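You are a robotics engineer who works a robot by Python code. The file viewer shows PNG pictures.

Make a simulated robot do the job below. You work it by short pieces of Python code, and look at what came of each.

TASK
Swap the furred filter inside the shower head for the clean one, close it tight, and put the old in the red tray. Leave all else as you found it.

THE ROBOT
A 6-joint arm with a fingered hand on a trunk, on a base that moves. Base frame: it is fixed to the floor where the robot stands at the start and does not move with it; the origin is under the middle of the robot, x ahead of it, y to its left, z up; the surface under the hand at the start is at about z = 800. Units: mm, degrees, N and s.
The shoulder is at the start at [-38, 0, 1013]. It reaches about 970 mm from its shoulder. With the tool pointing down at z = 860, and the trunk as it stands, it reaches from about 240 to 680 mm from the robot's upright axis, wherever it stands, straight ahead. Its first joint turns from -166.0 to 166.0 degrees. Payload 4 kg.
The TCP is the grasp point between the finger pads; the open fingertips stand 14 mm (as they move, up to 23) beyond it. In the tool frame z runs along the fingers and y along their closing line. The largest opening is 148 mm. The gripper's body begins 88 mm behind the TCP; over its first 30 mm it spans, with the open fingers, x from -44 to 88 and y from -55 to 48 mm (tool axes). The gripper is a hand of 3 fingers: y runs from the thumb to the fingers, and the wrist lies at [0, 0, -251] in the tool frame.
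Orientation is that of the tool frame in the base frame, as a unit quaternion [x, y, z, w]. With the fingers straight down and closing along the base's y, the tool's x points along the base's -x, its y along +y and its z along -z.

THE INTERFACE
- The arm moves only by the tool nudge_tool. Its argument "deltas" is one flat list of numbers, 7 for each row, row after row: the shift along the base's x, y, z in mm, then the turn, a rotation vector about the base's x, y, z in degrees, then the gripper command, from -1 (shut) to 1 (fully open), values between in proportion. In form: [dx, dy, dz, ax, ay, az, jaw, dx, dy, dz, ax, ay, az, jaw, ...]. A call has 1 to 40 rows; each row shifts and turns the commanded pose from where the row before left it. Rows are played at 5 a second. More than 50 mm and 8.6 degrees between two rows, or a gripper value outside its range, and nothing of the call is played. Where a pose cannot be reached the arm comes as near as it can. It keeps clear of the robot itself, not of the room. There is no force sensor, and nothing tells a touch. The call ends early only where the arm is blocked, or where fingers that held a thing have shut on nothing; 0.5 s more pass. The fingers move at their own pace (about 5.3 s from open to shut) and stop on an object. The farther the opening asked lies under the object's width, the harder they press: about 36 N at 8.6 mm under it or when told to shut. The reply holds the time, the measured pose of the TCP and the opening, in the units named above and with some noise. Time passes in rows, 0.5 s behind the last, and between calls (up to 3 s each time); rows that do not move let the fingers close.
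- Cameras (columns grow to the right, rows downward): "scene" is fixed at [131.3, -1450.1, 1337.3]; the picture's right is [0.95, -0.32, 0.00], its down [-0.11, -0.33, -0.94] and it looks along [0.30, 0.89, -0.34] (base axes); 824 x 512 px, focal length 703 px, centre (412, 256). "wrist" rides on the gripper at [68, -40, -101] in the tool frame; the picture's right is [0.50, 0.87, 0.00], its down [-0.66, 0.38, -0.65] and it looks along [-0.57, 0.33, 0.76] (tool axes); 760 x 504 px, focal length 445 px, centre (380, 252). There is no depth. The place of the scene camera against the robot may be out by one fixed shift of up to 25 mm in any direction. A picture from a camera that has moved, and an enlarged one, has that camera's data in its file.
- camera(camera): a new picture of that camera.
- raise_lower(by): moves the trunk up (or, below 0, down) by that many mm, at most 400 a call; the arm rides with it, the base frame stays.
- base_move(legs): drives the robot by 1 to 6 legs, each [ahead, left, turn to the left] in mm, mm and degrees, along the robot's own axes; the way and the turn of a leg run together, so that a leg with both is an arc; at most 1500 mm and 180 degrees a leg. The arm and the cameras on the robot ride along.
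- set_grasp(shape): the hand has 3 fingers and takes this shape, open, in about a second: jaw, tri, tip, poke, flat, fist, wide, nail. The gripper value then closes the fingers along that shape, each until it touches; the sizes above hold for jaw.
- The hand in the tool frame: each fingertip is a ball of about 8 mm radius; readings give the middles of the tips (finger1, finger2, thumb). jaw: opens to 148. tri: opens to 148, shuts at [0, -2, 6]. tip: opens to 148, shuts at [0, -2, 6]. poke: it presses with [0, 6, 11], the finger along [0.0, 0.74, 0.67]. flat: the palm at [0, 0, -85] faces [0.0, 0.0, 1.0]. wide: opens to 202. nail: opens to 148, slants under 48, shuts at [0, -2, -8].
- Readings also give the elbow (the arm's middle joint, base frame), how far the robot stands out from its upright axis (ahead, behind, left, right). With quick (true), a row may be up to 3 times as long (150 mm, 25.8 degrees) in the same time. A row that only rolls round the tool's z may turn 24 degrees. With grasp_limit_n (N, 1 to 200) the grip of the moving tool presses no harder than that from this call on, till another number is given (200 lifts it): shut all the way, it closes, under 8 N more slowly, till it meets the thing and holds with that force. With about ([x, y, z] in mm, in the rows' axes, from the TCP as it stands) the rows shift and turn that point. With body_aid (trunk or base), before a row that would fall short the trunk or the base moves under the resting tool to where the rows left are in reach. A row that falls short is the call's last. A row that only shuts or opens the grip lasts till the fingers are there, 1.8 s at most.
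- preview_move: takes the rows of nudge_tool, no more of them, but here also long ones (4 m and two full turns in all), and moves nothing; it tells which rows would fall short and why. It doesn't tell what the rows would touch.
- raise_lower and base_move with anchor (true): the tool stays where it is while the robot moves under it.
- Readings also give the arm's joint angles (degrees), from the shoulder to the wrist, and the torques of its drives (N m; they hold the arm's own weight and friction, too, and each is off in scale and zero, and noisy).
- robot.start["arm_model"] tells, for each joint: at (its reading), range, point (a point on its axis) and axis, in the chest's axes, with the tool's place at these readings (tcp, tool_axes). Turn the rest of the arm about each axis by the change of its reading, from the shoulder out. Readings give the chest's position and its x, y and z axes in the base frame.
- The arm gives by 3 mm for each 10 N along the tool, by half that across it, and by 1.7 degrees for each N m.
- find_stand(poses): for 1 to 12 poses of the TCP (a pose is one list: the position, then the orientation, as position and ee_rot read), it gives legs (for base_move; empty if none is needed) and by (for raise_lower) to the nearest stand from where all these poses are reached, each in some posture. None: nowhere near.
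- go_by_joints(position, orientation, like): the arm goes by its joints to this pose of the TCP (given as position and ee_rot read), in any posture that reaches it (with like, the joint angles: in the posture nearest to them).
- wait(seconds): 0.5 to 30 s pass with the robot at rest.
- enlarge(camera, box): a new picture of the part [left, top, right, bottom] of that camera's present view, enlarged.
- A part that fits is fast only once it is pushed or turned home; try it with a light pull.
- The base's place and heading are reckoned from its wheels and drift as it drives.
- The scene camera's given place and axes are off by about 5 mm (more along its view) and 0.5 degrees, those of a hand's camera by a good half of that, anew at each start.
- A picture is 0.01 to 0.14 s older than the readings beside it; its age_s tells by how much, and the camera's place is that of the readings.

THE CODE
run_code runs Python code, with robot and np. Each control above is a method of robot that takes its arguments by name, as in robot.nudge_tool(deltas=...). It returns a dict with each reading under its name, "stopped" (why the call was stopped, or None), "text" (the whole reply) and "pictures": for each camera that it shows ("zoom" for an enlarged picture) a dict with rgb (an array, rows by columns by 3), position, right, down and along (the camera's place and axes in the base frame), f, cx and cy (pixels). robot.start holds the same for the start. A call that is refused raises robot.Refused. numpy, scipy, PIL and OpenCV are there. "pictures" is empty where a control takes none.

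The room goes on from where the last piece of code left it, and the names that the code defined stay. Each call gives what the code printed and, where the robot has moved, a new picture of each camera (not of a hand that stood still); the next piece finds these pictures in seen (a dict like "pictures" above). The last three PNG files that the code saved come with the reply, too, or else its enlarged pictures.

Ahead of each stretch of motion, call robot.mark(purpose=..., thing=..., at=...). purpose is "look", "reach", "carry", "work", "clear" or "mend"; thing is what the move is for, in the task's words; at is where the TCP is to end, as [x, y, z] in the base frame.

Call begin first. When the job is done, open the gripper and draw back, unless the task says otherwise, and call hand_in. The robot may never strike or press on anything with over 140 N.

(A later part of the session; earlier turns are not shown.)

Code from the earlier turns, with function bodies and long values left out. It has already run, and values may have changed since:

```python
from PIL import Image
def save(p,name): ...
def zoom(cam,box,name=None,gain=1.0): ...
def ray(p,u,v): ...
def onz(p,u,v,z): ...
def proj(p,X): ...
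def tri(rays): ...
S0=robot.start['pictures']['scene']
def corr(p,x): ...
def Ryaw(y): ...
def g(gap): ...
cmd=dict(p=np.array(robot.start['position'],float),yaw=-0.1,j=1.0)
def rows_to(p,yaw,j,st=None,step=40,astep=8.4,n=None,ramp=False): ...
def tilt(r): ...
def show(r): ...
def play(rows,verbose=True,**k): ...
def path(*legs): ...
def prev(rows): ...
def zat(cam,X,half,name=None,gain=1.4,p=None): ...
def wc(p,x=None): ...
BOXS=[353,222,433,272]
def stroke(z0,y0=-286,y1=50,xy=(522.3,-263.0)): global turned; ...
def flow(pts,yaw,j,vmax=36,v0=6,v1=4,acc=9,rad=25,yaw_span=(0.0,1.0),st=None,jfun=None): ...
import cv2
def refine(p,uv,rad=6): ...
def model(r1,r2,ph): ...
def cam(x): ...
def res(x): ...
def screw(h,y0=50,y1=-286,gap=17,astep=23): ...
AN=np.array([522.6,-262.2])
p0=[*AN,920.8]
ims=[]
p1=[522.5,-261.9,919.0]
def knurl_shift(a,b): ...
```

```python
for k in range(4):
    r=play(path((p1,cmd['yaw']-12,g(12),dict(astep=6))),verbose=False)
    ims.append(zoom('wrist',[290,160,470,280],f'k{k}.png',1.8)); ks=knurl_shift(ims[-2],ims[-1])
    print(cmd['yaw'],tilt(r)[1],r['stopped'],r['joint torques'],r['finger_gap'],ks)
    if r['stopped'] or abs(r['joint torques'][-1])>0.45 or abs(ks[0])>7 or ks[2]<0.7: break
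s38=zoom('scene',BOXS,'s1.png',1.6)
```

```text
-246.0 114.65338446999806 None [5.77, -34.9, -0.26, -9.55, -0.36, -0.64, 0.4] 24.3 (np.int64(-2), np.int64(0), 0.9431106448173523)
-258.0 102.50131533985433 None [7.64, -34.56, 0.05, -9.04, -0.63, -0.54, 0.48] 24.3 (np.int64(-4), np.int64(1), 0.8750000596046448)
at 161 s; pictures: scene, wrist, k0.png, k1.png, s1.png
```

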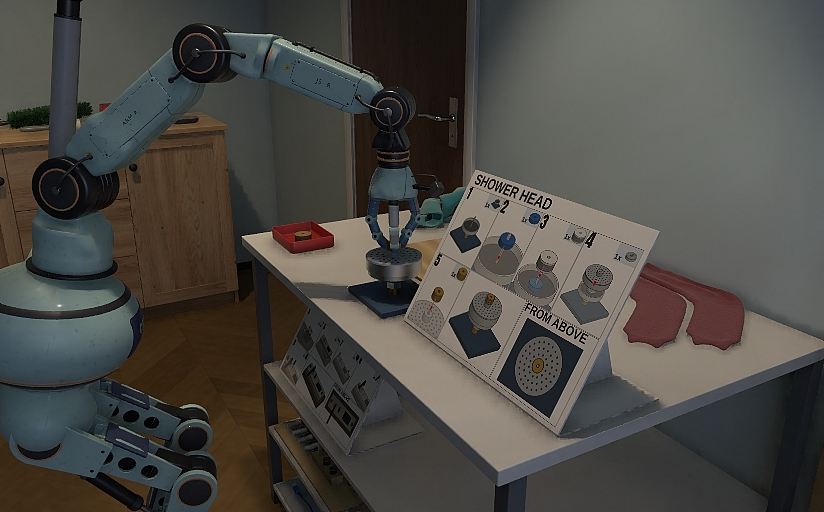

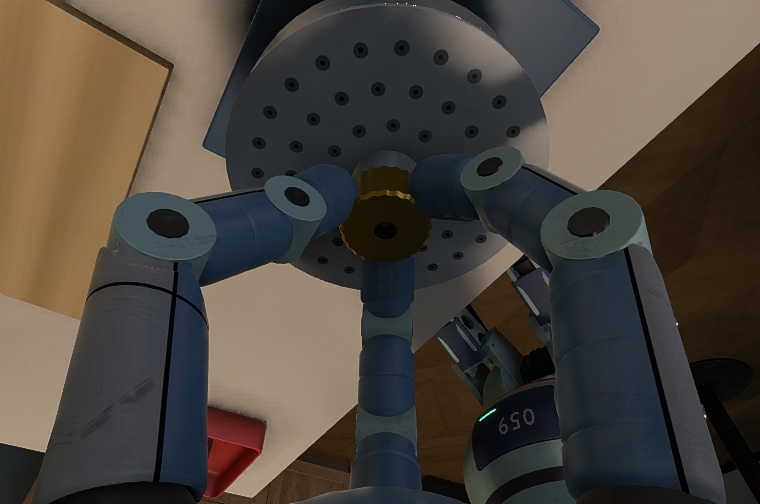

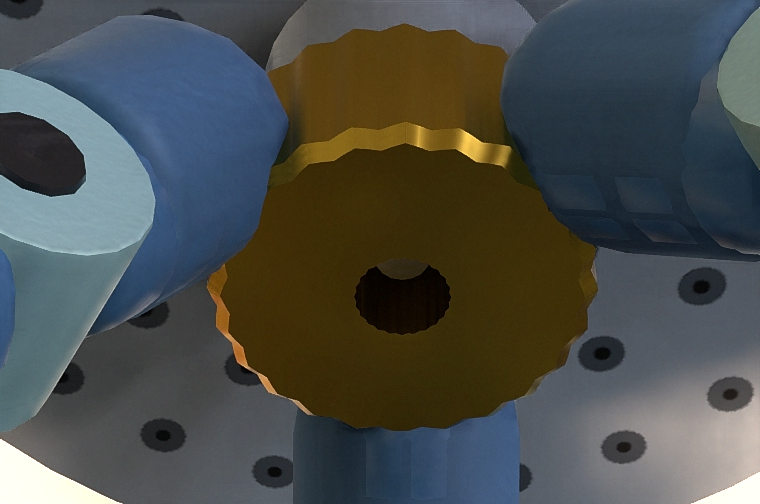

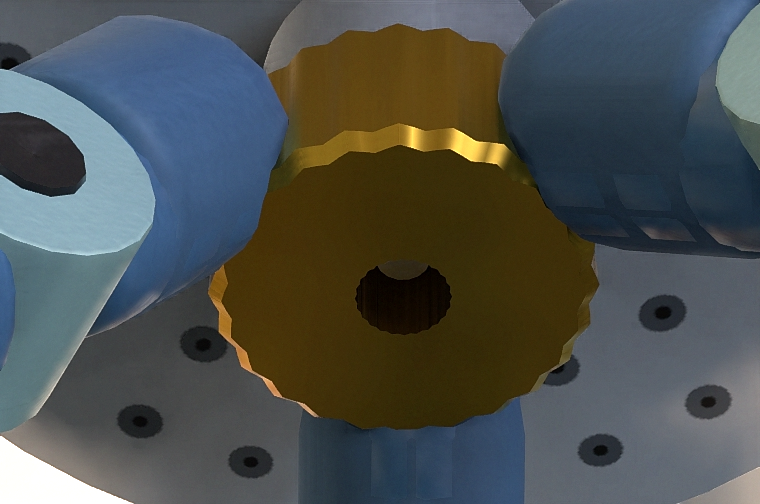

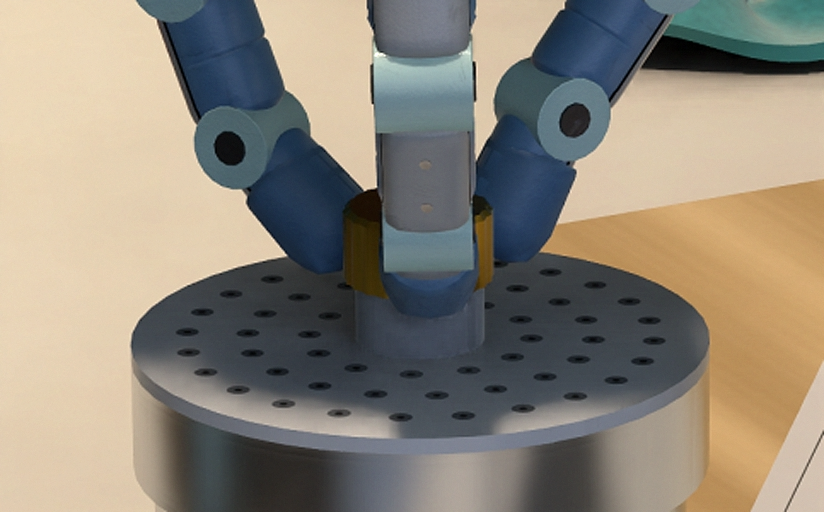

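```python
END=[450,-205,1030]
robot.mark(purpose='clear',thing='shower head',at=END)
rows=[[0,0,0,0,0,0,g(42)]]+flow([[p1[0],p1[1],975],END],cmd['yaw'],g(110),vmax=26,v0=4,v1=5,acc=6,rad=[25])
r=play(rows)
sf=zoom('scene',[330,225,465,325],'s1.png',1.5)
st=zoom('scene',[230,195,370,285],'s2.png',1.5)
Sn=robot.camera(camera='scene')['pictures']['scene']
D=np.abs(np.asarray(Sn['rgb']).astype(float)-np.asarray(S0['rgb']).astype(float))
Image.fromarray(np.clip(D*4,0,255).astype(np.uint8)).save('diff.png')
```

```text
t 165.7 stop None pos [449.9, -206.3, 1028.9] tilt/yaw [-0.11  0.23] 102.0178914389182 gap 107.7
  tips [[53.5, 31.1, 6.2], [-54.3, 31.9, 6.6], [-0.2, -63.4, 6.6]] 
  q [25.8, 14.1, 0.0, 82.0, 5.1, 74.2, 141.0] 
  tq [2.86, -22.23, -0.07, -6.2, -0.03, -0.13, 0.01] 
  cmd {'p': array([ 450., -205., 1030.]), 'yaw': np.float64(-258.0), 'j': np.float64(0.4864864864864864)}
at 166 s; pictures: scene, wrist, s1.png, s2.png, diff.png
```

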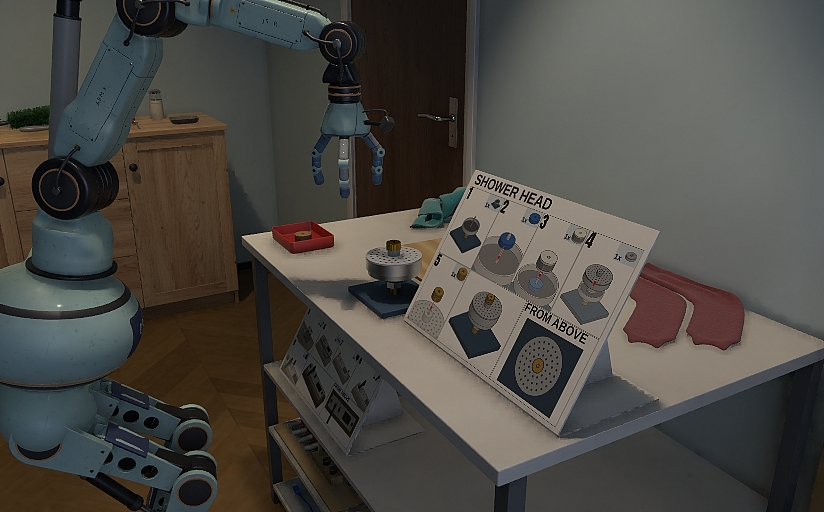

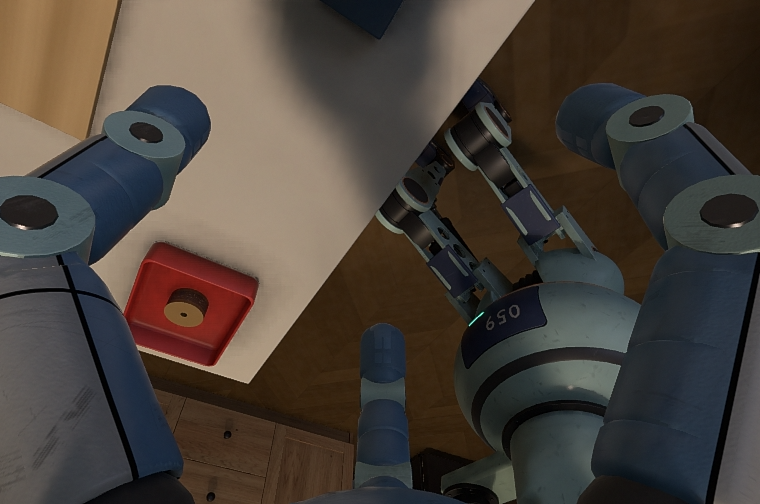

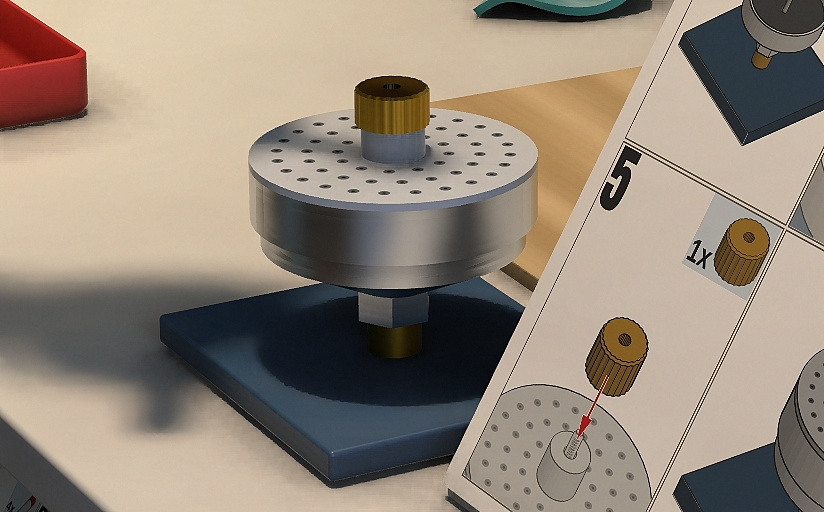

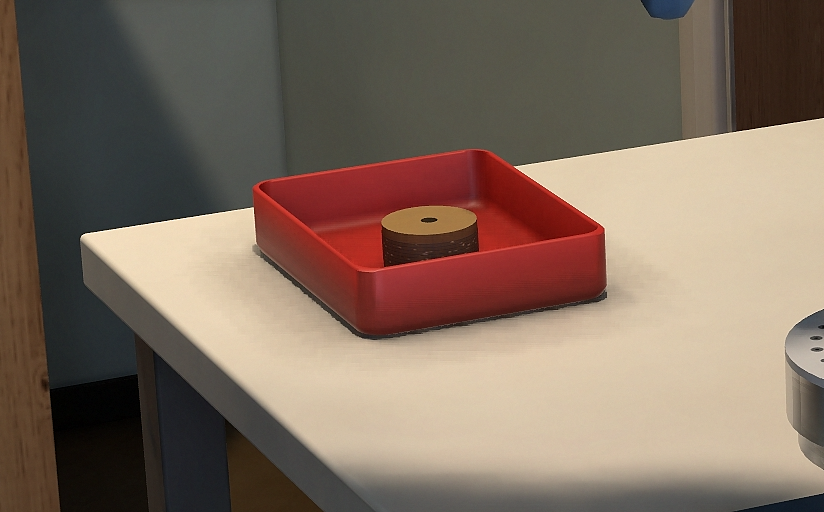

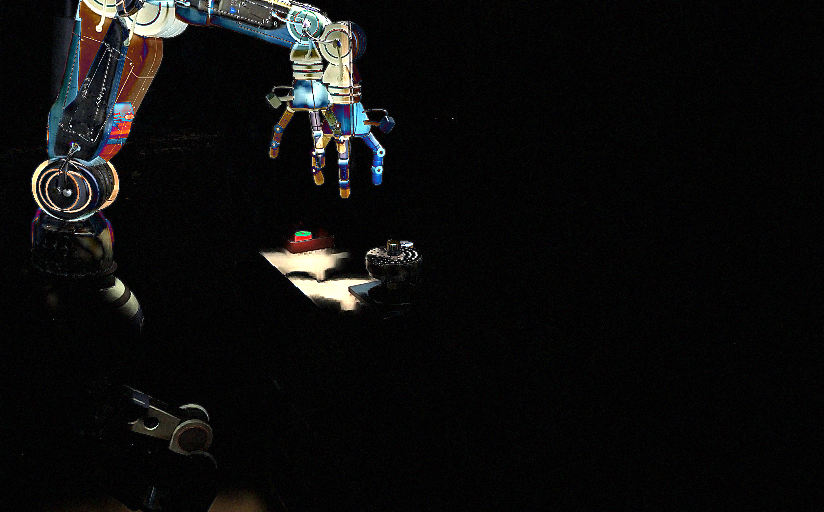

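Request:
hand_in()

```text
Handed in.
```

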